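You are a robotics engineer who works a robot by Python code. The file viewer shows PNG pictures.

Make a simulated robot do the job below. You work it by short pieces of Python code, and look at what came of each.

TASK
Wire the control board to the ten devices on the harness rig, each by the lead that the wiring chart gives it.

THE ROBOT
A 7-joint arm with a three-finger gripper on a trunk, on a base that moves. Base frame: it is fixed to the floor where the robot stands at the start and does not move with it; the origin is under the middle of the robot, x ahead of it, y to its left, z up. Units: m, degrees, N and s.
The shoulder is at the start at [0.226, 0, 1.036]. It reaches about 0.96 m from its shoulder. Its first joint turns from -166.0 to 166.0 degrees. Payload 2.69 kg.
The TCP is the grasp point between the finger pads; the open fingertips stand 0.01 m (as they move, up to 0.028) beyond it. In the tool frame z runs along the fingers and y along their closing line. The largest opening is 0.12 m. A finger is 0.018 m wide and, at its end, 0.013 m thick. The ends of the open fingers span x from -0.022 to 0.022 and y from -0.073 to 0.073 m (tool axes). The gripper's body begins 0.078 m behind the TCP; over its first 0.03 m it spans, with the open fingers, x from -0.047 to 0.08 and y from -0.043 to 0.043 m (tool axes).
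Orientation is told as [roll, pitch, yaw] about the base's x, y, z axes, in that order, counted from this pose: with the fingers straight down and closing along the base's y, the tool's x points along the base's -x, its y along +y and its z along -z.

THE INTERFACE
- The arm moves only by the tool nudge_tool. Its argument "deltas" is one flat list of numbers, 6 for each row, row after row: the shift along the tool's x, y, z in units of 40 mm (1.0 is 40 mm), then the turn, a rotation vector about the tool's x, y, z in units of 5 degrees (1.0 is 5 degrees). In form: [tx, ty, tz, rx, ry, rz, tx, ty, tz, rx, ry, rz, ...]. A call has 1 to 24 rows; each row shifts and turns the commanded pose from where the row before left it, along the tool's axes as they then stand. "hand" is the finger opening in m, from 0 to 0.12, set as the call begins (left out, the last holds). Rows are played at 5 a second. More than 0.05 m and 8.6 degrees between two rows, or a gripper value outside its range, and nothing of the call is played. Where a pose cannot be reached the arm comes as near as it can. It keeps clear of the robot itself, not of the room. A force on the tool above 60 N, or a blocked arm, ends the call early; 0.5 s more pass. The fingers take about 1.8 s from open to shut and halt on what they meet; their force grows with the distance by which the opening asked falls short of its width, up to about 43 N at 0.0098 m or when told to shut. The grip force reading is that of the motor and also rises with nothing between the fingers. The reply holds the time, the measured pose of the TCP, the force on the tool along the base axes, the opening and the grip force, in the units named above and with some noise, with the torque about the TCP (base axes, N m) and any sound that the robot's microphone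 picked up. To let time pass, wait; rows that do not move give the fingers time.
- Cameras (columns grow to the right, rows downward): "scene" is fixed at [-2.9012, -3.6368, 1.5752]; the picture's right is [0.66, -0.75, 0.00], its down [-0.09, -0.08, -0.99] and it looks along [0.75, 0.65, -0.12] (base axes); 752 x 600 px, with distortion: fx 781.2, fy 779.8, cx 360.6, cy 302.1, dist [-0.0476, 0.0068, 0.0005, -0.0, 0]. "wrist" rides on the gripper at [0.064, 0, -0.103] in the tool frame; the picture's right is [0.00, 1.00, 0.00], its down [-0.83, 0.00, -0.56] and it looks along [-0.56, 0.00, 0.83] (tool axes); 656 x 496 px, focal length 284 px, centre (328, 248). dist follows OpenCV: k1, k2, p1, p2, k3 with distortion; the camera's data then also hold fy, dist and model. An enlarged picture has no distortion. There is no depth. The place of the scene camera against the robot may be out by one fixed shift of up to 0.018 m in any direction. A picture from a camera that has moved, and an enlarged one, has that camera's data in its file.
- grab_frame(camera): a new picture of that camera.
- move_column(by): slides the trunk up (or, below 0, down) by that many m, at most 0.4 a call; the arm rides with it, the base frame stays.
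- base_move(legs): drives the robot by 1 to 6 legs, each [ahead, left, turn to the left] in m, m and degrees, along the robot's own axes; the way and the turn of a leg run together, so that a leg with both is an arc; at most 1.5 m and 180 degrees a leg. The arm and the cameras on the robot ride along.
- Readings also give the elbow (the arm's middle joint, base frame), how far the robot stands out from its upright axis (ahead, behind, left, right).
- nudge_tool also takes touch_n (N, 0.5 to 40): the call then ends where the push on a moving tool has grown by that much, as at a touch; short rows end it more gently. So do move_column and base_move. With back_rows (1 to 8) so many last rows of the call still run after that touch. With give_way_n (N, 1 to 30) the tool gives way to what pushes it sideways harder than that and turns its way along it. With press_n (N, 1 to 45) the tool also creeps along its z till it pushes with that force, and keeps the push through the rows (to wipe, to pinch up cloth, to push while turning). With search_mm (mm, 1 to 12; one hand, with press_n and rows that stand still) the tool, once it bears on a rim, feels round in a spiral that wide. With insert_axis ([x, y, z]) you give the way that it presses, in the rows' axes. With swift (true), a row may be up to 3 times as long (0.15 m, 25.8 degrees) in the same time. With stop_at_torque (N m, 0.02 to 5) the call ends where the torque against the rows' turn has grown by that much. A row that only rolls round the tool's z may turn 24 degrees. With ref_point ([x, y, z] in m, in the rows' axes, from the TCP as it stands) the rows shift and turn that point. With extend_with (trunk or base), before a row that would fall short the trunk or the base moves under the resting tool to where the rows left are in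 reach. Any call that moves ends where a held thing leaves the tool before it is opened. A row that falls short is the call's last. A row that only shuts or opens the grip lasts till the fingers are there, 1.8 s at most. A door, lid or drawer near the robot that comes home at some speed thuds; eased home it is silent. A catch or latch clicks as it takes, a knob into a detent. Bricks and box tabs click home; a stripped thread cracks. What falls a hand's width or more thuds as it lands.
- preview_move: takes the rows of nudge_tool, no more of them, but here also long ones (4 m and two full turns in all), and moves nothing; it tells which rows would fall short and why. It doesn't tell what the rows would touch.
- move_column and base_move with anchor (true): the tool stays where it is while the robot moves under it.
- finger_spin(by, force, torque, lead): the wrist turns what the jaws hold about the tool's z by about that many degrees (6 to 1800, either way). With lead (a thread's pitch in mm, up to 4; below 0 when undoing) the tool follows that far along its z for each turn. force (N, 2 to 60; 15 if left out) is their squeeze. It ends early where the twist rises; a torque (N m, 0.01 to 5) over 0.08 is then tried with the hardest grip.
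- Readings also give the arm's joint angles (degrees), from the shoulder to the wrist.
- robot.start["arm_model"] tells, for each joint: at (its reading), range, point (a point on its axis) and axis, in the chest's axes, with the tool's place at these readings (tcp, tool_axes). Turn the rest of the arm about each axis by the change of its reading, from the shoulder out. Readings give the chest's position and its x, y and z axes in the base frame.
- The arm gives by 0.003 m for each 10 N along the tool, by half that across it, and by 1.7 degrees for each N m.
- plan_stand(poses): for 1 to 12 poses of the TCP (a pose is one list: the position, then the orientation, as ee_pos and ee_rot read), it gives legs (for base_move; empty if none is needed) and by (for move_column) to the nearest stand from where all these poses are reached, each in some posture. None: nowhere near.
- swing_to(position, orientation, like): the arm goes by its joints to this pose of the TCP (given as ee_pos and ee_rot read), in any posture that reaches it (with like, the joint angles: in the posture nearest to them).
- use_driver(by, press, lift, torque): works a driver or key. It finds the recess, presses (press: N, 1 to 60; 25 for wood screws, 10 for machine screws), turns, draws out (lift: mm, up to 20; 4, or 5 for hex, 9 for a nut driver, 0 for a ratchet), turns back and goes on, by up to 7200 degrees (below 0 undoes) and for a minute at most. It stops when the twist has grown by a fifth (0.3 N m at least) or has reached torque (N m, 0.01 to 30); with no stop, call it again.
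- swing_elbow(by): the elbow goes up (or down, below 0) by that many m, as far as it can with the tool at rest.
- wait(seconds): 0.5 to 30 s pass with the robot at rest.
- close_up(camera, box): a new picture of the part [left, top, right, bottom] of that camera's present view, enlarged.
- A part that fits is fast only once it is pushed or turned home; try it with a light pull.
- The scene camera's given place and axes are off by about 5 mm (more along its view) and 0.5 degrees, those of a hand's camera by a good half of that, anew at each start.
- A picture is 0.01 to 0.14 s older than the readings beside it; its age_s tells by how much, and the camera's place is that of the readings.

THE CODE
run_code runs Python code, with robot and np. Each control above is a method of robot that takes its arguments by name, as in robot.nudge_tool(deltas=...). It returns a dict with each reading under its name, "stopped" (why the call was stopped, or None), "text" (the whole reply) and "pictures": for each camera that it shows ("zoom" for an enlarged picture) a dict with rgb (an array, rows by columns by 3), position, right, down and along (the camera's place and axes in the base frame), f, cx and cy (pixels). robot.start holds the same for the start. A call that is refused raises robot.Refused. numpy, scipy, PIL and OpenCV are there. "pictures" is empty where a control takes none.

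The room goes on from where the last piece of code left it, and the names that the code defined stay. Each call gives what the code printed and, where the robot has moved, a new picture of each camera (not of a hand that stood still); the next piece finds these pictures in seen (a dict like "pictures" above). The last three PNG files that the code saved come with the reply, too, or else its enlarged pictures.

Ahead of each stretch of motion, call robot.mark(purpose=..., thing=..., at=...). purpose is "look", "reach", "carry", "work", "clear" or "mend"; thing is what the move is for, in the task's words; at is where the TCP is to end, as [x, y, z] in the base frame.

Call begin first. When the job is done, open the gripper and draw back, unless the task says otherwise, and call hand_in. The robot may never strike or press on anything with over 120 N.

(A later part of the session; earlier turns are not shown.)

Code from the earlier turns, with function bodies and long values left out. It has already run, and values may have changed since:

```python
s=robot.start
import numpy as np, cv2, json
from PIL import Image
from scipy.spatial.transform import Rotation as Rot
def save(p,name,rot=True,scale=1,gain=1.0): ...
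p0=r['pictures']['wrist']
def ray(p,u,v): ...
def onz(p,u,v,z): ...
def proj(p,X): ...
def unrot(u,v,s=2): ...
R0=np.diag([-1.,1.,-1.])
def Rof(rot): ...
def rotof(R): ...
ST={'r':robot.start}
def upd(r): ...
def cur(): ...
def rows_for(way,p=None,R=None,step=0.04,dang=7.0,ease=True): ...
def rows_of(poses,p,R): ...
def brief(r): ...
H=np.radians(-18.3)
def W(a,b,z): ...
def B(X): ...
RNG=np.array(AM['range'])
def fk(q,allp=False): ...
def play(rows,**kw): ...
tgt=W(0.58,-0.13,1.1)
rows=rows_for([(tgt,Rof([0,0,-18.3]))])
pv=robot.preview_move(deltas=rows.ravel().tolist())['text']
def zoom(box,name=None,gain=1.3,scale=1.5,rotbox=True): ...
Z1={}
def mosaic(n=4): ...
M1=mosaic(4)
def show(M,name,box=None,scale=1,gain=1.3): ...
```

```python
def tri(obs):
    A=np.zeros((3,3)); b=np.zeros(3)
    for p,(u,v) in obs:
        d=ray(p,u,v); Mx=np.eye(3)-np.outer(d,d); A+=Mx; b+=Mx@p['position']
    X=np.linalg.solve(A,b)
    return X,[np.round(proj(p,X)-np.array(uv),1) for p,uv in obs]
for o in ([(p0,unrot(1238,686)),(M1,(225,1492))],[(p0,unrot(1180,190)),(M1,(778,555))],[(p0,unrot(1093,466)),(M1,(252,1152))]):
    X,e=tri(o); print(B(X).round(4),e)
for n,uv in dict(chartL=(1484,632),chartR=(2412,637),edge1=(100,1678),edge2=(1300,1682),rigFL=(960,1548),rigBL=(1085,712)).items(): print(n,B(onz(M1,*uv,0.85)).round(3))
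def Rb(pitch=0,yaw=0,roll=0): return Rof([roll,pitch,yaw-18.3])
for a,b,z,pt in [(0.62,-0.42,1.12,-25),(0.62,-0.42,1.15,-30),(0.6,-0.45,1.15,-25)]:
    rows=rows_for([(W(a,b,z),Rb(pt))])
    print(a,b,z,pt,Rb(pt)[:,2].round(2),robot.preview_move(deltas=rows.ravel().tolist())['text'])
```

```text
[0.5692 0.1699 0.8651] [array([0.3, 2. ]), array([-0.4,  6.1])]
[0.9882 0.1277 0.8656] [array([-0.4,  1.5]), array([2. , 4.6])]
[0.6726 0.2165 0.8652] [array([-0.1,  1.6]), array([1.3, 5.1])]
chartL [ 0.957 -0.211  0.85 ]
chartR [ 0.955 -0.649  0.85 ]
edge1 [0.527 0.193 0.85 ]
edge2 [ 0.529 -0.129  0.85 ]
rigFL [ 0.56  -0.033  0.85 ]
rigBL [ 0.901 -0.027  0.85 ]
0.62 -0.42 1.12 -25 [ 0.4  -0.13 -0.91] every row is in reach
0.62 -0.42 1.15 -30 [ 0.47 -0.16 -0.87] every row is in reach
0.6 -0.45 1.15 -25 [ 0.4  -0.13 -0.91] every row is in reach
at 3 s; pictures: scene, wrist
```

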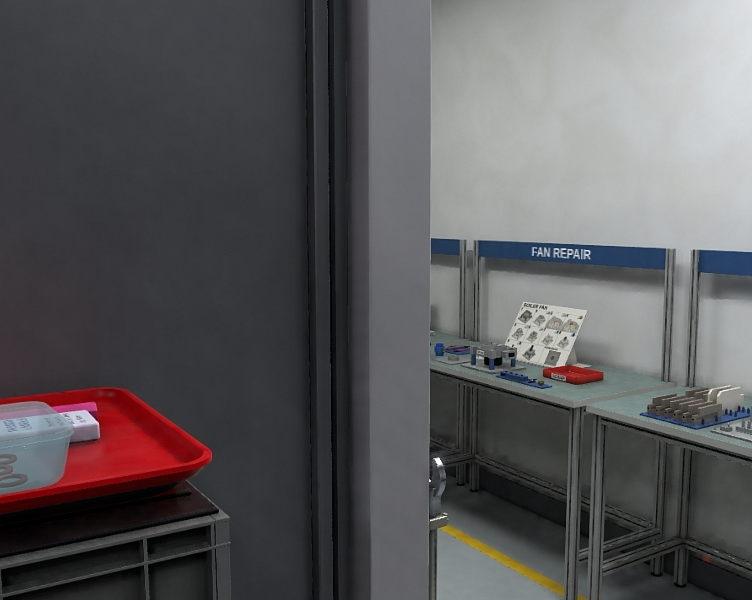

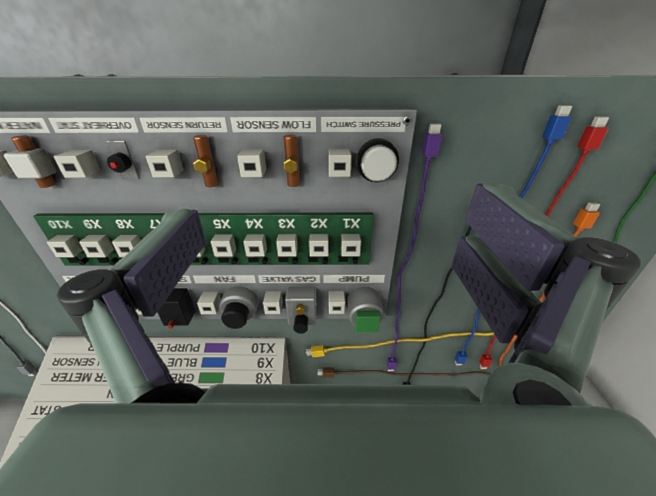

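```python
tgt=W(0.60,-0.44,1.15)
rows=rows_for([(tgt,Rb(-27))])
robot.mark(purpose='look',thing='wiring chart',at=tgt.tolist())
r=play(rows); brief(r)
M2=mosaic(4)
show(M2,'a.png',None,scale=0.6)
```

```text
{'time_s': 5.8, 'ee_pos': [0.4304, -0.6079, 1.1486], 'ee_rot': [0.0, -27.2, -18.6], 'wrist_force': [-0.3, 0.1, -0.7], 'moment': [-0.02, -0.04, -0.02], 'finger_gap': 0.12, 'grip_force': 0.1, 'joint angles': [107.6, 105.4, -57.4, 57.7, 98.9, -100.8, -22.9], 'elbow': [0.151, -0.3358, 1.1502], 'stopped': None}
at 6 s; pictures: scene, wrist, a.png
```

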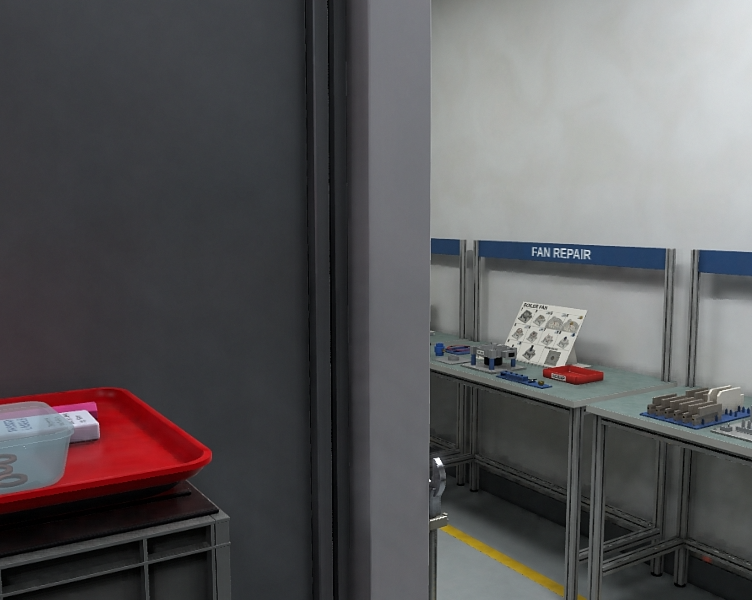

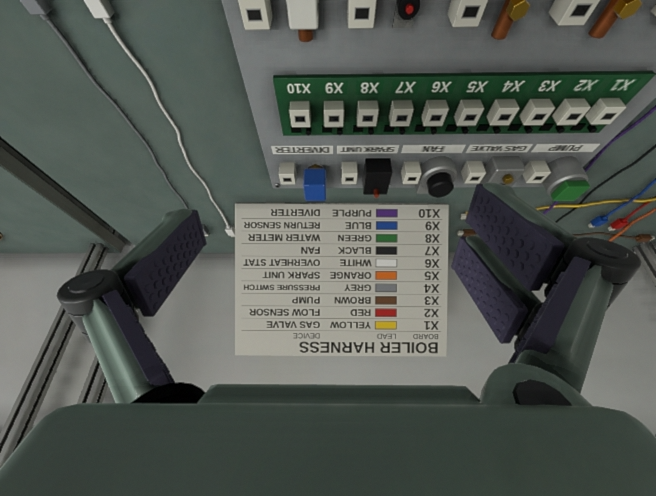

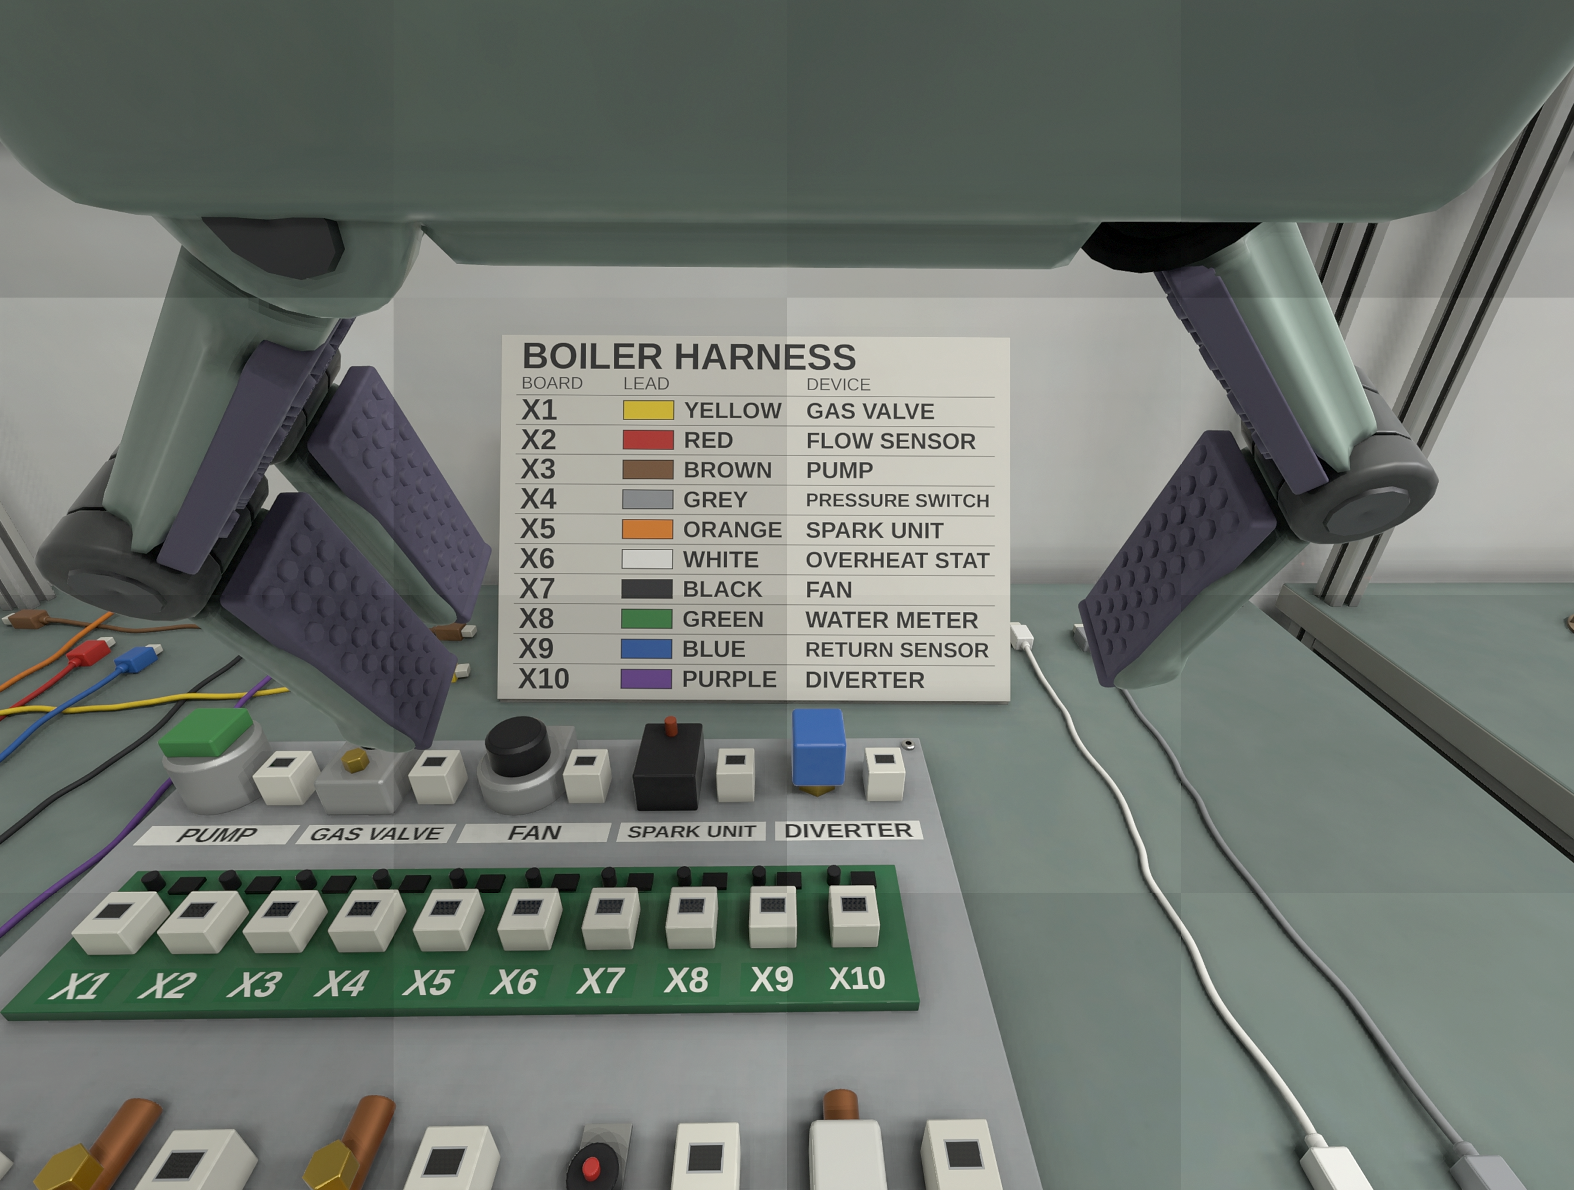

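```python
CH={'yellow':('X1','GAS VALVE'),'red':('X2','FLOW SENSOR'),'brown':('X3','PUMP'),'grey':('X4','PRESSURE SWITCH'),'orange':('X5','SPARK UNIT'),'white':('X6','OVERHEAT STAT'),'black':('X7','FAN'),'green':('X8','WATER METER'),'blue':('X9','RETURN SENSOR'),'purple':('X10','DIVERTER')}
def ortho(M,a0,a1,b0,b1,z,res=0.001,grid=0.05,gain=1.3):
    A=np.arange(a1,a0,-res); Bb=np.arange(b1,b0,-res)
    bb,aa=np.meshgrid(Bb,A)
    X=np.stack([aa*np.cos(H)-bb*np.sin(H),aa*np.sin(H)+bb*np.cos(H),np.full_like(aa,z)],-1)
    uv=proj(M,X).astype(np.float32)-0.5
    im=cv2.remap(M['rgb'],uv[...,0],uv[...,1],cv2.INTER_LINEAR)
    im=np.clip((im/255.)**(1/gain)*255,0,255).astype(np.uint8)
    if grid:
        ov=im.copy()
        for a in np.arange(np.ceil(a0/grid)*grid,a1,grid):
            y=int(round((a1-a)/res)); cv2.line(ov,(0,y),(im.shape[1],y),(255,255,0),1); cv2.putText(im,'%.3g'%round(a,3),(2,y-2),0,0.45,(0,255,255),1)
        for b in np.arange(np.ceil(b0/grid)*grid,b1,grid):
            x=int(round((b1-b)/res)); cv2.line(ov,(x,0),(x,im.shape[0]),(255,255,0),1); cv2.putText(im,'%.3g'%round(b,3),(x+2,12),0,0.45,(0,255,255),1)
        im=(im*0.75+ov*0.25).astype(np.uint8)
    return im
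Image.fromarray(ortho(M1,0.5,1.25,-0.95,0.4,0.86,0.0009)).save('a.png')
Image.fromarray(ortho(M2,0.5,1.25,-0.95,0.4,0.86,0.0009)).save('b.png')
Image.fromarray(ortho(p0,0.5,1.25,-0.2,0.4,0.86,0.0009)).save('c.png')
```

```text
at 6 s; pictures: a.png, b.png, c.png
```

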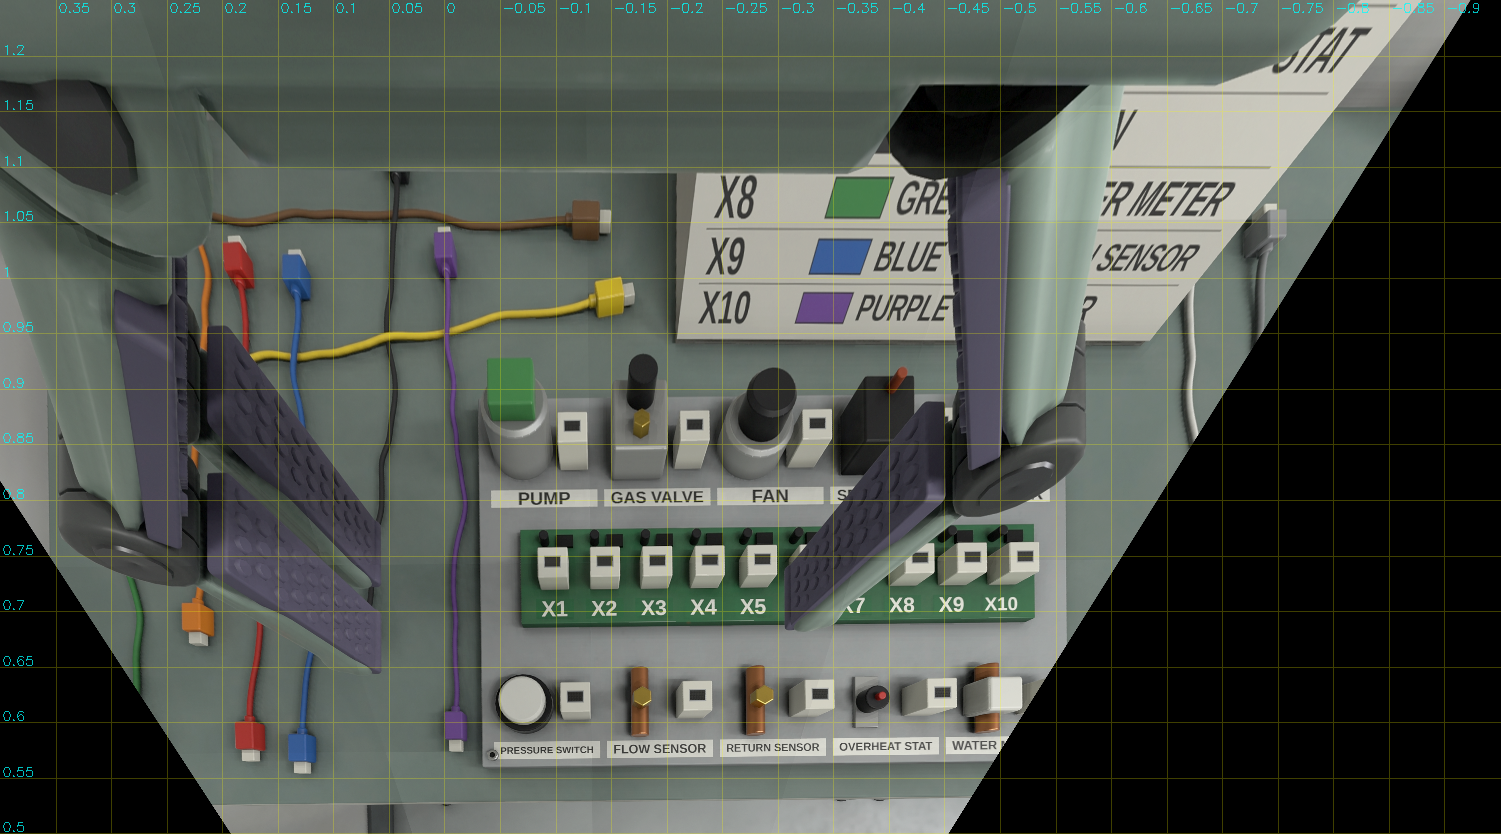

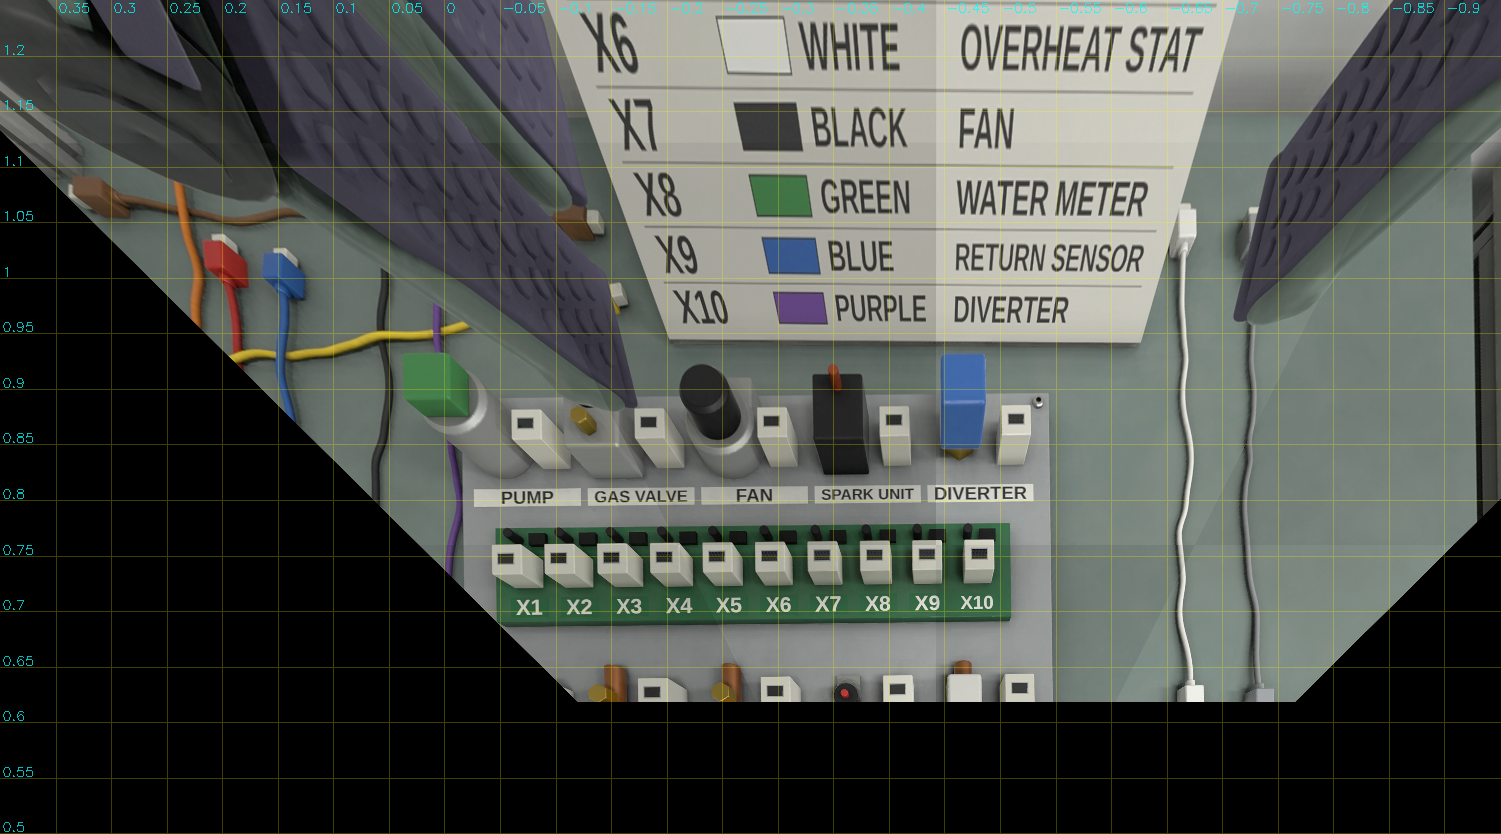

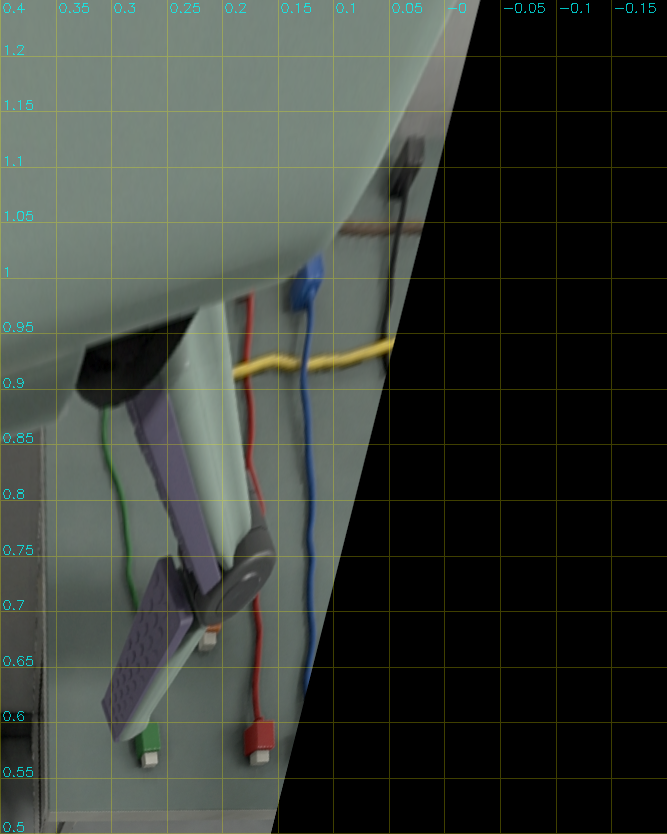

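```python
def holes(M):
    g=M['rgb'].astype(np.float32).mean(2)
    m=(g<70).astype(np.uint8)
    n,lab,st,cen=cv2.connectedComponentsWithStats(m)
    out=[]
    for i in range(1,n):
        x,y,w,h,ar=st[i]
        if ar<150 or ar>40000 or ar<0.45*w*h or x<10 or y<10 or x+w>g.shape[1]-10 or y+h>g.shape[0]-10: continue
        pad=max(8,int(0.25*min(w,h)))
        sl=(slice(max(0,y-2*pad),y+h+2*pad),slice(max(0,x-2*pad),x+w+2*pad))
        mm=(lab[sl]==i).astype(np.uint8)
        cs,_=cv2.findContours(mm,cv2.RETR_EXTERNAL,cv2.CHAIN_APPROX_NONE)
        mm=cv2.drawContours(mm*0,[cv2.convexHull(cs[0])],-1,1,-1)
        ring=cv2.dilate(mm,np.ones((2*pad+1,2*pad+1),np.uint8))-cv2.dilate(mm,np.ones((pad+1,pad+1),np.uint8))
        if np.percentile(g[sl][ring>0],15)<130: continue
        yy,xx=np.nonzero(mm)
        out.append(dict(c=np.array([xx.mean()+sl[1].start+.5,yy.mean()+sl[0].start+.5]),pts=cs[0][:,0]+np.array([sl[1].start,sl[0].start])+.5,area=mm.sum()))
    return out
h1=holes(M1); h2=holes(M2)
for M,hs in((M1,h1),(M2,h2)):
    for h in hs: h['X']=B(onz(M,*h['c'],0.885))
    print(len(hs))
for h in h1:
    for k in h2:
        if np.linalg.norm(h['X']-k['X'])<0.018:
            X,e=tri([(M1,h['c']),(M2,k['c'])])
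            P=np.array([B(onz(M1,*p,X[2])) for p in h['pts']])
            print(B(X).round(4),e,(P.max(0)-P.min(0)).round(4))
show(M1,'a.png',(170,1330,490,1590),scale=4)
show(M1,'b.png',(800,1310,1000,1510),scale=5)
show(M1,'c.png',(1190,1250,1340,1400),scale=6)
```

```text
18
65
[ 0.9441 -0.2591  0.8819] [array([0.1, 0.7]), array([-0. , -0.7])] [0.0267 0.0126 0.    ]
[ 0.8258 -0.2139  0.9015] [array([0.1, 0.1]), array([-0. , -0.1])] [0.0079 0.0121 0.    ]
[ 0.8269 -0.3113  0.9012] [array([ 0.2, -0. ]), array([-0.1, -0.1])] [0.0074 0.012  0.    ]
[ 0.8243 -0.1168  0.9021] [array([0.1, 0. ]), array([ 0.1, -0.1])] [0.0074 0.0121 0.    ]
[ 0.7215 -0.4348  0.9007] [array([0.3, 0.2]), array([-0.1, -0.3])] [0.0071 0.0119 0.    ]
[ 0.7217 -0.4763  0.9009] [array([ 0.3, -0. ]), array([-0.1, -0.1])] [0.0071 0.0119 0.    ]
[ 0.7183 -0.1844  0.9015] [array([ 0.1, -0. ]), array([ 0., -0.])] [0.0074 0.012  0.    ]
[ 0.7189 -0.2261  0.9012] [array([ 0.2, -0.2]), array([-0.1,  0.2])] [0.0075 0.012  0.    ]
[ 0.7195 -0.2678  0.9011] [array([0.2, 0.1]), array([ 0. , -0.3])] [0.0075 0.0119 0.    ]
[ 0.7171 -0.1011  0.9018] [array([ 0. , -0.1]), array([0.1, 0.1])] [0.0078 0.0119 0.    ]
[ 0.7177 -0.1427  0.9015] [array([ 0.1, -0.2]), array([-0. ,  0.2])] [0.0074 0.012  0.    ]
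[ 0.6129 -0.3138  0.9004] [array([ 0.2, -0.2]), array([-0.1,  0.2])] [0.0076 0.012  0.    ]
[ 0.6141 -0.4113  0.9003] [array([ 0.3, -0.3]), array([-0.2,  0.5])] [0.0077 0.0119 0.    ]
[ 0.6116 -0.2164  0.901 ] [array([0.2, 0. ]), array([ 0.1, -0.1])] [0.0074 0.012  0.    ]
at 6 s; pictures: a.png, b.png, c.png
```

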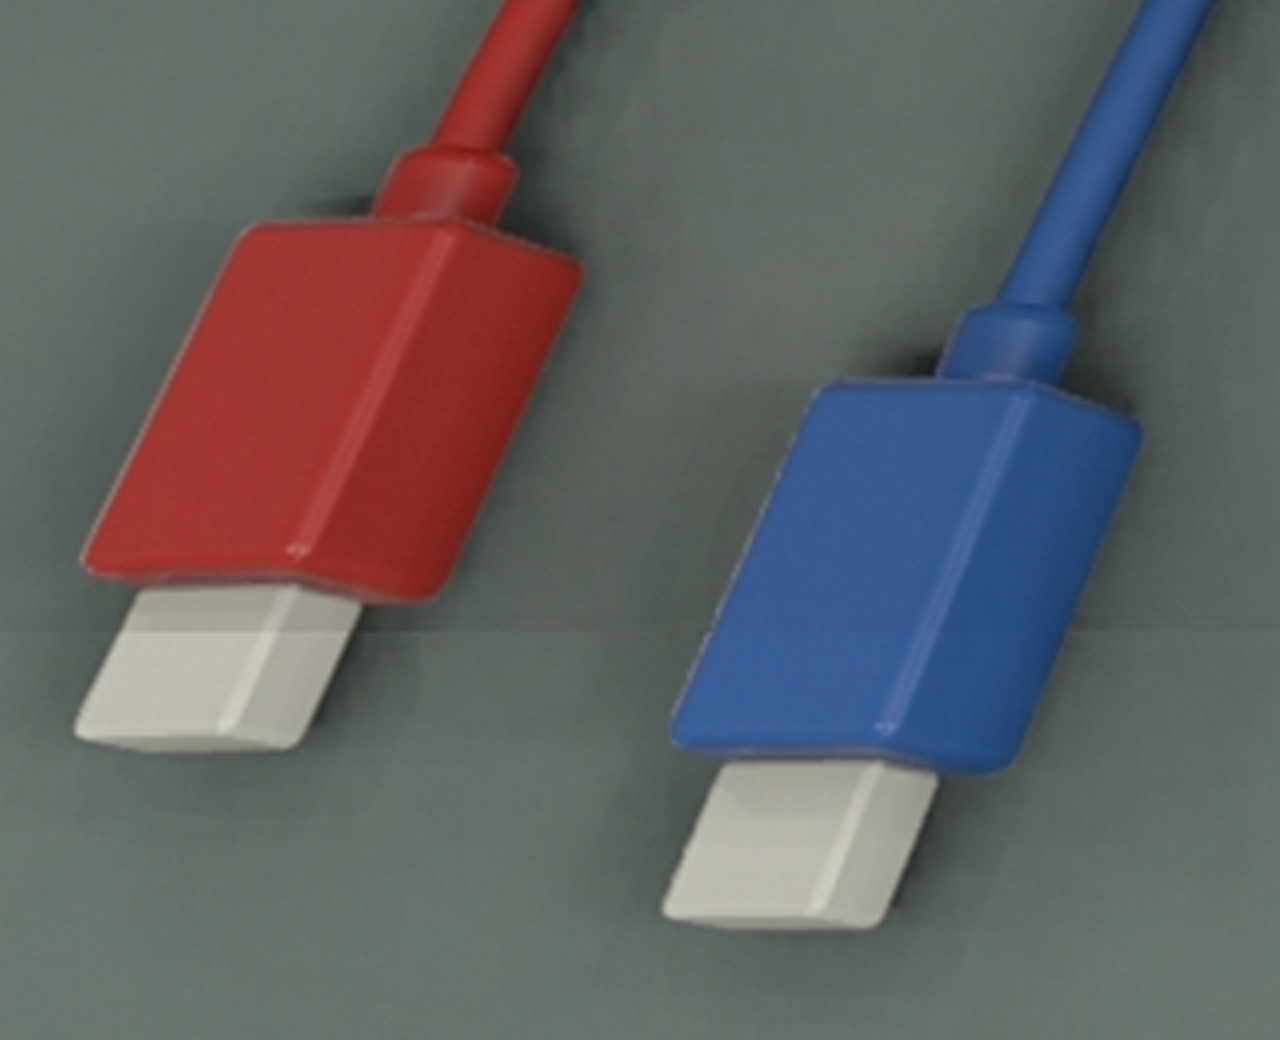

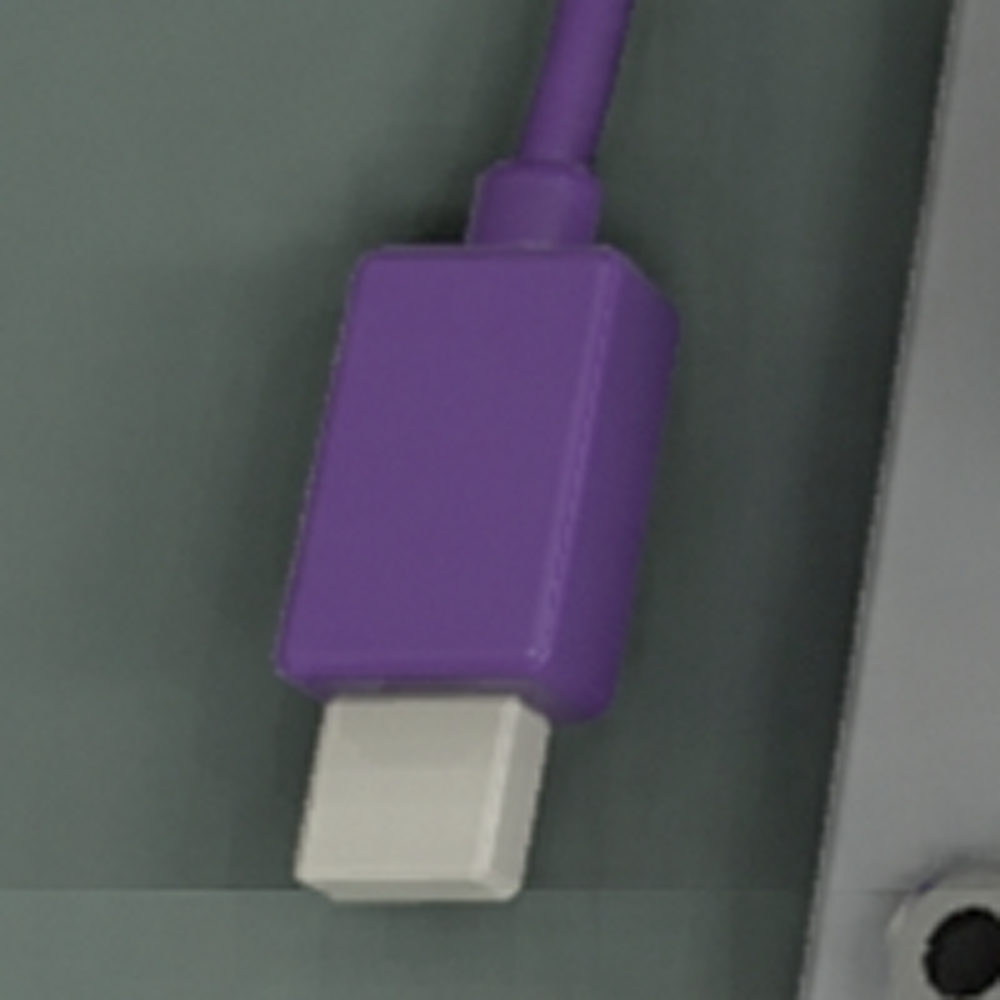

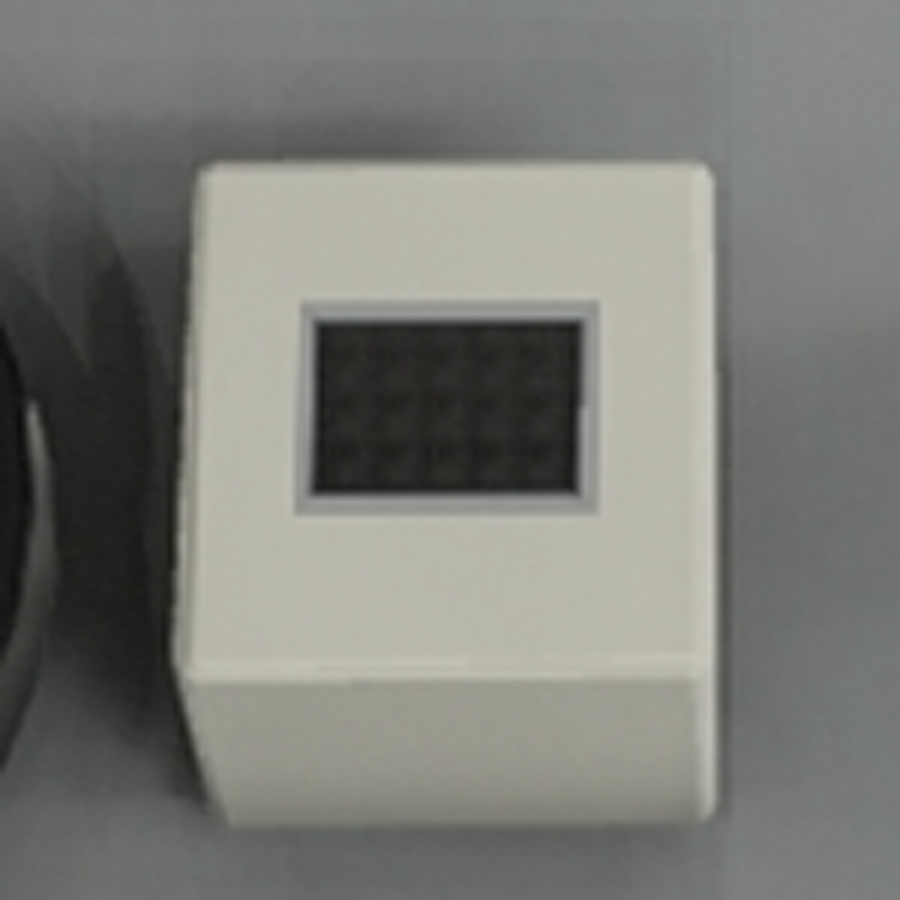

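```python
from scipy.optimize import least_squares
# plug corners (blue, red, purple) in M1
def c1(u,v): return (170+u/4,1330+v/4)
def c2(u,v): return (800+u/5,1310+v/5)
for nm,cf,P in (('blue',c1,dict(tRL=(818,380),tRR=(1038,382),tFL=(667,745),tFR=(893,748),bRR=(1145,425),bFR=(1005,775),nL=(660,915),nR=(820,915),nbR=(878,928))),
             ('purple',c2,dict(tRL=(360,246),tRR=(620,248),tFL=(272,678),tFR=(545,680),bRR=(684,310),bFR=(608,722),nL=(293,880),nR=(490,882),nbR=(518,902)))):
    for zt in (0.868,):
        X={k:B(onz(M1,*cf(*v),zt)) for k,v in P.items()}
        print(nm,'w',X['tRL'][1]-X['tRR'][1],X['tFL'][1]-X['tFR'][1],'len',X['tRL'][0]-X['tFL'][0],X['tRR'][0]-X['tFR'][0])
        for t,b_ in (('tRR','bRR'),('tFR','bFR')):
            zs=np.linspace(0.84,0.87,301); d=[np.linalg.norm(B(onz(M1,*cf(*P[b_]),z))[:2]-X[t][:2]) for z in zs]; print('h',zt-zs[np.argmin(d)],min(d))
        Xn={k:B(onz(M1,*cf(*P[k]),zt-0.003)) for k in ('nL','nR')}; print(Xn,X['tFL'],X['tFR'])
show(M2,'a.png',(230,1130,1030,1450),scale=2)
show(M1,'b.png',(1050,600,2050,900),scale=1.6)
show(M2,'c.png',(1000,1130,1600,1450),scale=2)
```

```text
blue w 0.015761479177384186 0.015555803550595049 len 0.0238813991411031 0.023932007802549782
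h 0.012399999999999967 0.00024566462836263226
h 0.011600000000000055 5.491855180378345e-05
{'nL': array([0.554276, 0.131939, 0.865   ]), 'nR': array([0.5543673 , 0.12109651, 0.865     ])} [0.56435435 0.13420926 0.868     ] [0.56429585 0.11865346 0.868     ]
purple w 0.01530665336799697 0.015427749052083217 len 0.024070713654976594 0.024057780536219986
h 0.013399999999999967 5.370402986922448e-05
h 0.011800000000000033 0.0001930769284150719
{'nL': array([ 0.57374706, -0.00563274,  0.865     ]), 'nR': array([ 0.57373442, -0.01666447,  0.865     ])} [ 0.58379921 -0.00313567  0.868     ] [ 0.58381873 -0.01856342  0.868     ]
at 6 s; pictures: a.png, b.png, c.png
```

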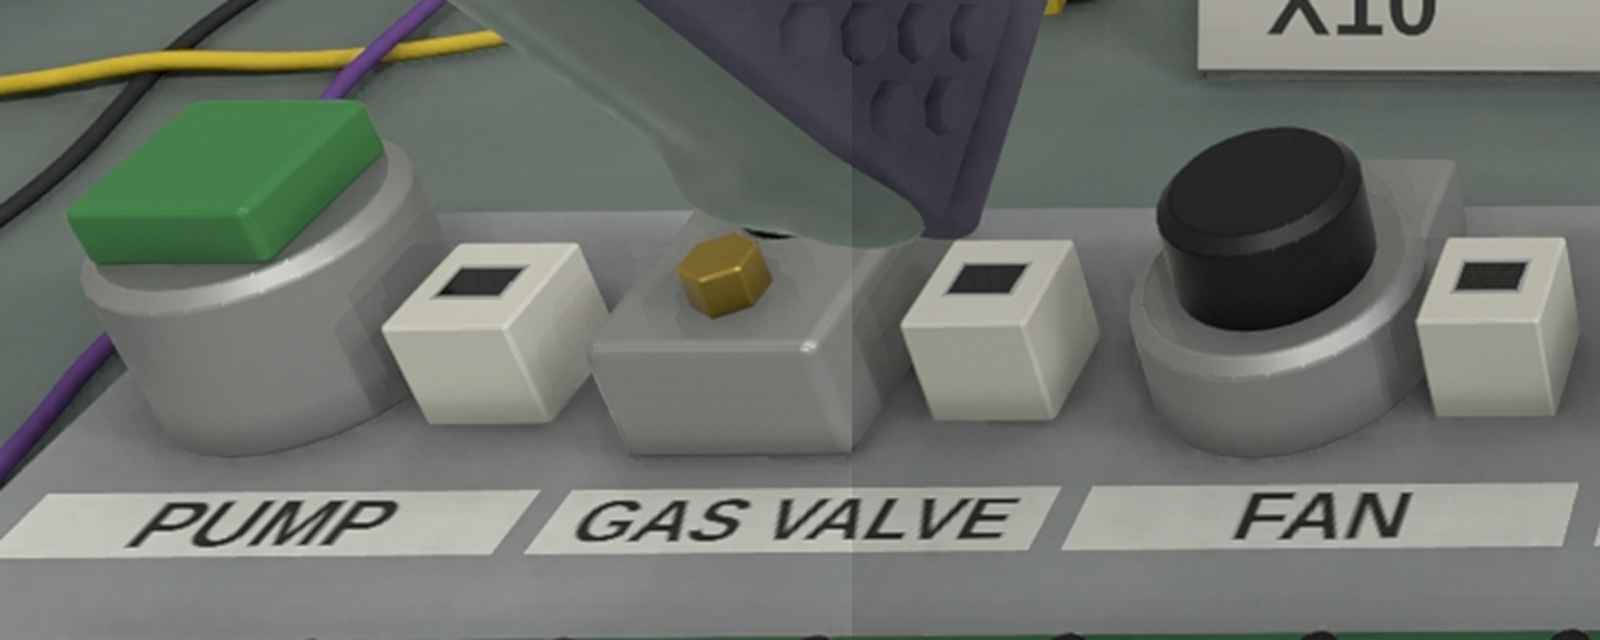

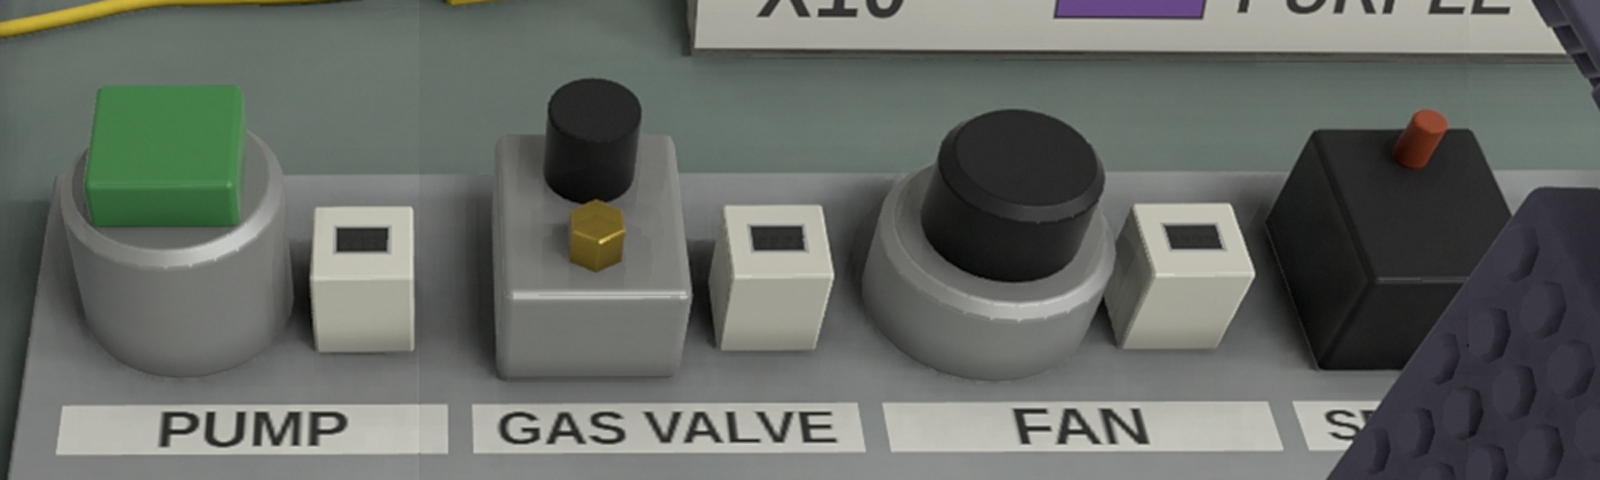

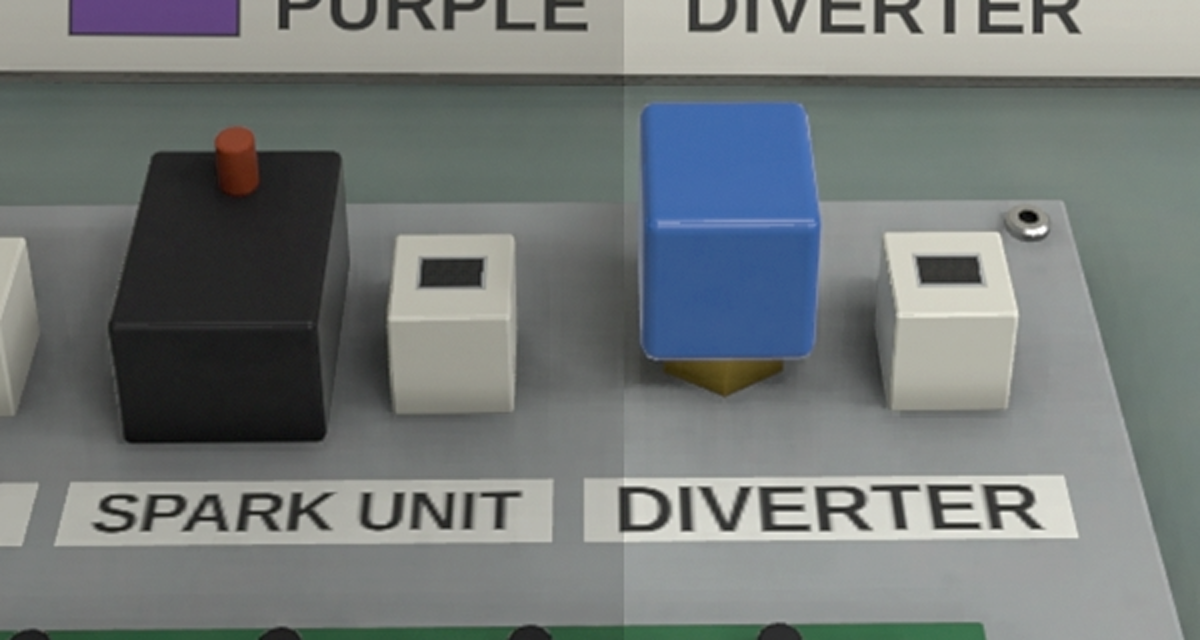

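```python
SOCK={}
for i in range(10): SOCK['X%d'%(i+1)]=np.array([0.7171+0.00056*i,-0.1011-0.04169*i,0.901])
for i,n in enumerate(['PUMP','GAS VALVE','FAN','SPARK UNIT','DIVERTER']): SOCK[n]=np.array([0.8244+0.0013*i,-0.1168-0.0973*i,0.901])
for i,n in enumerate(['PRESSURE SWITCH','FLOW SENSOR','RETURN SENSOR','OVERHEAT STAT','WATER METER']): SOCK[n]=np.array([0.6103+0.0013*i,-0.119-0.0974*i,0.901])
RIGYAW=np.degrees(np.arctan2(0.0013,0.0974)); print('rig yaw',RIGYAW)
def Rpick(az,th=25):
    """az: direction of the nose in the bench frame (deg); camera on the cable side"""
    return Rof([0,-th,az-18.3])
def Rins(th=25): return Rof([0,-(90-th)*-1,180-18.3+RIGYAW])
print(Rpick(180),Rins())
def chest(a,b,hd,dz=0):
    c=W(a,b,0); h=np.radians(hd-18.3); Rz=Rot.from_rotvec([0,0,h]).as_matrix()
    return c+Rz@np.array([0.1265,0,1.036+dz]),Rz
LIM=RNG.copy(); LIM[1,1]=111; LIM[5]=[-113,113]; LIM[3]=[12,143]
def iks(p,R,ch,n=36):
    c,Rz=ch; p=Rz.T@(p-c); R=Rz.T@R
    w=p-R[:,2]*0.2354-np.array([0.1,0,0]); d=np.linalg.norm(w)
    L=np.hypot(0.36,0.0352); off=np.arctan2(0.0352,0.36)
    if d>2*L*0.995: return []
    g=2*np.arccos(d/2/L); q4=np.degrees(g-2*off)
    return d,q4
def ikq(p,R,ch,q,iters=60,lim=RNG):
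    c,Rz=ch; p=Rz.T@(p-c); R=Rz.T@R; q=np.array(q,float)
    for _ in range(iters):
        t,Rt,pts,axs=fk(q,True)
        e=np.r_[p-t,0.3*Rot.from_matrix(R@Rt.T).as_rotvec()]
        if np.linalg.norm(e)<3e-4: return q,True
        J=np.vstack([np.cross(axs,t-pts).T,0.3*axs.T])
        act=np.ones(7)
        for k in range(3):
            Ja=J*act; dq=np.degrees(Ja.T@np.linalg.solve(Ja@Ja.T+1e-4*np.eye(6),e))
            bad=((q<=lim[:,0])&(dq<0))|((q>=lim[:,1])&(dq>0))
            if not bad.any(): break
            act[bad]=0
        dq*=min(1,15/max(1e-9,np.abs(dq).max())); q=np.clip(q+dq,lim[:,0],lim[:,1])
    return q,False
rng=np.random.default_rng(0)
def allik(p,R,ch,n=25):
    out=[]
    for i in range(n):
        q,ok=ikq(p,R,ch,rng.uniform(LIM[:,0],LIM[:,1])*np.array([.7,1,1,1,1,1,1]),lim=LIM)
        if ok and q[1]>0: out.append(q)
    return np.array(out)
ch=chest(0,0,18.3)
np.set_printoptions(suppress=True,linewidth=170)
for nm,p,R in [('purple near',W(0.605,-0.01,0.89),Rpick(180)),('DIV',W(0.80,-0.506,0.93),Rins()),('PUMP',W(0.80,-0.117,0.93),Rins()),('PRESS',W(0.585,-0.119,0.93),Rins())]:
    Q=allik(p,R,ch,40); print(nm); print(Q[np.argsort(Q[:,0])].round(0)[::2] if len(Q) else None)
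```

```text
rig yaw 0.7646826578492223
[[ 8.60471704e-01 -3.13992456e-01 -4.01244545e-01]
 [-2.84573808e-01 -9.49425478e-01  1.32698946e-01]
 [-4.22618262e-01 -1.38777878e-17 -9.06307787e-01]] [[ 4.02979788e-01 -3.01293617e-01  8.64192945e-01]
 [-1.27332185e-01 -9.53531413e-01 -2.73064751e-01]
 [ 9.06307787e-01 -2.77555756e-17 -4.22618262e-01]]
purple near
[[ -25.  101.   89.  104. -123. -100.  118.]
 [ -24.  110.   96.  104. -129.  -94.  123.]
 [ -24.   95.   84.  104.   61.  106.  -66.]
 [ -24.  111.   97.  104.   50.   93.  -56.]
 [ -23.   88.   78.  104.   66.  112.  -69.]
 [ -23.   87.   78.  104. -114. -113.  111.]
 [ -23.   87.   78.  104.   66.  113.  -69.]
 [ -23.   87.   78.  104. -114. -113.  111.]
 [  80.   94.  -84.  104.  -66.  113.   47.]
 [  80.   95.  -84.  104.  -66.  113.   47.]
 [  80.   97.  -86.  104.  -64.  110.   46.]
 [  80.  102.  -90.  104.  -61.  106.   44.]]
DIV
[[  52.   89.   88.   47.  157.   82.  -86.]
 [  52.   91.   93.   47.  152.   82.  -88.]
 [  53.   95.  104.   47.  142.   79.  -92.]
 [  56.   76.   56.   47.    7.  -84.  107.]
 [  80.   67.  -12.   47.   63.  -70.  128.]
 [  88.   69.  -33.   47. -101.   63.  -49.]
 [  90.  108. -140.   47. -147.  -40.   90.]
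 [  94.   75.  -52.   47.   97.  -55.  131.]
 [  96.  102. -121.   47.    7.   38.  -79.]
 [  98.   96. -106.   47.  163.  -38.  112.]
 [  98.   84.  -77.   47.  -57.   46.  -54.]]
PUMP
[[ -14.   78.   84.  121.  163.   93.  -78.]
 [ -12.  109.  103.  121.  -34.  -78.   73.]
 [ -12.  111.  104.  121.  -34.  -78.   71.]
 [  -2.   45.   57.  121.    5.  -96.  136.]
 [  21.   32.   29.  121. -162.   92.  -26.]
 [  28.   30.   21.  121. -160.   91.  -22.]
 [  44.   29.    2.  121.   25.  -88.  165.]
 [  87.   40.  -50.  121.   37.  -74. -171.]
 [  99.   56.  -68.  121. -139.   63.   23.]
 [ 103.  111. -104.  121.   24.  -28.  -90.]
 [ 103.  110. -103.  121. -154.   28.   87.]
 [ 105.   77.  -84.  121. -137.   48.   43.]]
PRESS
None
at 6 s; pictures: none, as the robot has not moved
```

```python
def Ry_(a): c,s_=np.cos(a),np.sin(a); return np.array([[c,0,s_],[0,1,0],[-s_,0,c]])
_q4=np.radians(np.linspace(0,150,1501)); _w3=np.array([np.array([0.0352,0,-0.36])+Ry_(-a)@np.array([-0.0352,0,-0.36]) for a in _q4]); _d=np.linalg.norm(_w3,axis=1); _i0=np.argmax(_d)
def wrap(a): return (a+180)%360-180
def aik(p,R,ch,sgn=1,n=72):
    c,Rz=ch; p=Rz.T@(p-c); R=Rz.T@R
    w=p-R[:,2]*0.2354-np.array([0.1,0,0]); d=np.linalg.norm(w)
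    if d>_d[_i0] or d<_d[-1]: return np.zeros((0,7))
    q4=np.interp(-d,-_d[_i0:],_q4[_i0:]); w3=np.array([0.0352,0,-0.36])+Ry_(-q4)@np.array([-0.0352,0,-0.36])
    Rr=Rot.align_vectors([w/d],[w3/np.linalg.norm(w3)])[0]
    R3=Rot.from_rotvec(np.outer(np.linspace(0,2*np.pi,n,endpoint=False),w/d))*Rr
    m=R3.as_matrix()
    def zyz(m,sg):
        b=np.arccos(np.clip(m[:,2,2],-1,1))*sg; s_=np.sin(b)+1e-12
        return np.degrees(np.c_[np.arctan2(m[:,1,2]/s_,m[:,0,2]/s_),b,np.arctan2(m[:,2,1]/s_,-m[:,2,0]/s_)])
    e1=-zyz(m,-1)
    m2=np.einsum('nji,jk->nik',m@Ry_(-q4),R@R0)
    e2=-zyz(m2,-sgn)
    return np.c_[e1,np.full(n,np.degrees(q4)),e2]
def margin(Q):
    L=RNG.copy(); L[1,1]=113
    return np.minimum(Q-L[:,0],L[:,1]-Q).min(1)
def best(p,R,ch,sgn=1,right=True):
    Q=aik(p,R,ch,sgn)
    if len(Q): Q=Q[(Q[:,2]<0) if right else (Q[:,2]>0)]
    if not len(Q): return -99,None
    m=margin(Q); i=np.argmax(m); return m[i],Q[i]
Q=aik(*cur(),ch,-1); print(Q[np.argmin(np.abs(Q-ST['r']['joint angles']).sum(1))].round(1))
def tcp_for(tip,R,L=0.028): return np.asarray(tip)-R[:,2]*L
K={'pickL0':(W(0.6,-0.01,0.865),Rpick(180)),'pickL22':(W(0.69,0.22,0.865),Rpick(180)),'pickR':(W(0.6,-0.62,0.865),Rpick(180)),'hiL':(W(0.7,-0.05,1.37),Rins()),'hiR':(W(0.6,-0.6,1.37),Rins()),
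 'DIV':(W(0.83,-0.506,0.915),Rins()),'PUMP':(W(0.825,-0.117,0.915),Rins()),'X1':(W(0.72,-0.1,0.915),Rins()),'X5':(W(0.72,-0.27,0.915),Rins()),'X10':(W(0.72,-0.476,0.915),Rins()),'RET':(W(0.61,-0.31,0.915),Rins())}
print(list(K))
for sa in (0.1,0.15,0.2,0.25):
  for sb in (0.07,-0.1,-0.2,-0.3):
    c=chest(sa-0.2265,sb,0)
    print(sa,sb,[int(best(tcp_for(p,R),R,c)[0]) for p,R in K.values()])
```

```text
[ 107.   105.   -56.3   57.3   97.6 -101.6  -23. ]
['pickL0', 'pickL22', 'pickR', 'hiL', 'hiR', 'DIV', 'PUMP', 'X1', 'X5', 'X10', 'RET']
0.1 0.07 [7, 4, -99, 10, -99, -99, 28, 24, 46, 48, 36]
0.1 -0.1 [8, -99, -99, 6, -4, 47, 14, 10, 24, 49, 12]
0.1 -0.2 [9, -99, -99, 4, 10, 43, 13, 11, 13, 37, 3]
0.1 -0.3 [10, -99, 5, 6, 12, 31, 14, 13, 10, 24, 0]
0.15 0.07 [8, 8, -99, 9, -99, -99, 26, 18, 38, 50, 31]
0.15 -0.1 [10, -99, -99, 3, 2, 49, 12, 9, 18, 44, 6]
0.15 -0.2 [11, -99, 6, 0, 11, 42, 12, 10, 11, 29, -99]
0.15 -0.3 [11, -99, 5, 0, 12, 29, 13, 12, 9, 18, -99]
0.2 0.07 [8, 10, -99, 8, -99, 39, 26, 10, 31, 51, 26]
0.2 -0.1 [12, 10, -99, 1, 5, 52, 10, 1, 10, 37, 0]
0.2 -0.2 [12, -99, 6, -2, 12, 43, 11, 4, 3, 22, -99]
0.2 -0.3 [13, -99, 6, -4, 13, 28, 12, 12, 1, 10, -99]
0.25 0.07 [8, 11, -99, 7, -99, 47, 20, 2, 25, 51, 23]
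0.25 -0.1 [12, 12, 7, -2, 7, 50, 9, -99, 2, 31, -99]
0.25 -0.2 [15, 12, 5, -6, 12, 34, 10, -99, -99, 16, -99]
0.25 -0.3 [15, -99, 5, -7, 12, 23, 12, 5, -99, 3, -99]
at 6 s; pictures: none, as the robot has not moved
```

```python
def camR(M):
    Rc=np.c_[M['right'],M['down'],M['along']]; u,_,vt=np.linalg.svd(Rc); return u@vt
for M,(p,R) in ((dict(p0,right=-p0['right'],down=-p0['down']),(np.array(s['ee_pos']),Rof(s['ee_rot']))),(M1,M1['pose']),(M2,M2['pose'])):
    print((R.T@(M['position']-p)).round(4),(R.T@camR(M)).round(4).tolist())
# pad corners seen in M1, in tool axes, if the pad faces lie at y=+-0.06
NOMC=np.array([0.064,0,-0.103]); al=np.array([-0.5585,0,0.8295]); al/=np.linalg.norm(al)
show(M1,'a.png',(330,780,830,1280),scale=2.4,gain=1.6)
show(M1,'b.png',(1760,680,2260,1180),scale=2.4,gain=1.6)
```

```text
[ 0.0661 -0.0025 -0.1011] [[-0.0051, 0.8318, -0.555], [-1.0, -0.0045, 0.0025], [-0.0004, 0.555, 0.8319]]
[ 0.0663 -0.0024 -0.1034] [[-0.0052, 0.8306, -0.5568], [-1.0, -0.0049, 0.0021], [-0.0009, 0.5568, 0.8307]]
[ 0.0668 -0.0004 -0.1027] [[-0.0047, 0.8315, -0.5554], [-1.0, -0.0029, 0.0042], [0.0019, 0.5555, 0.8315]]
at 6 s; pictures: a.png, b.png
```

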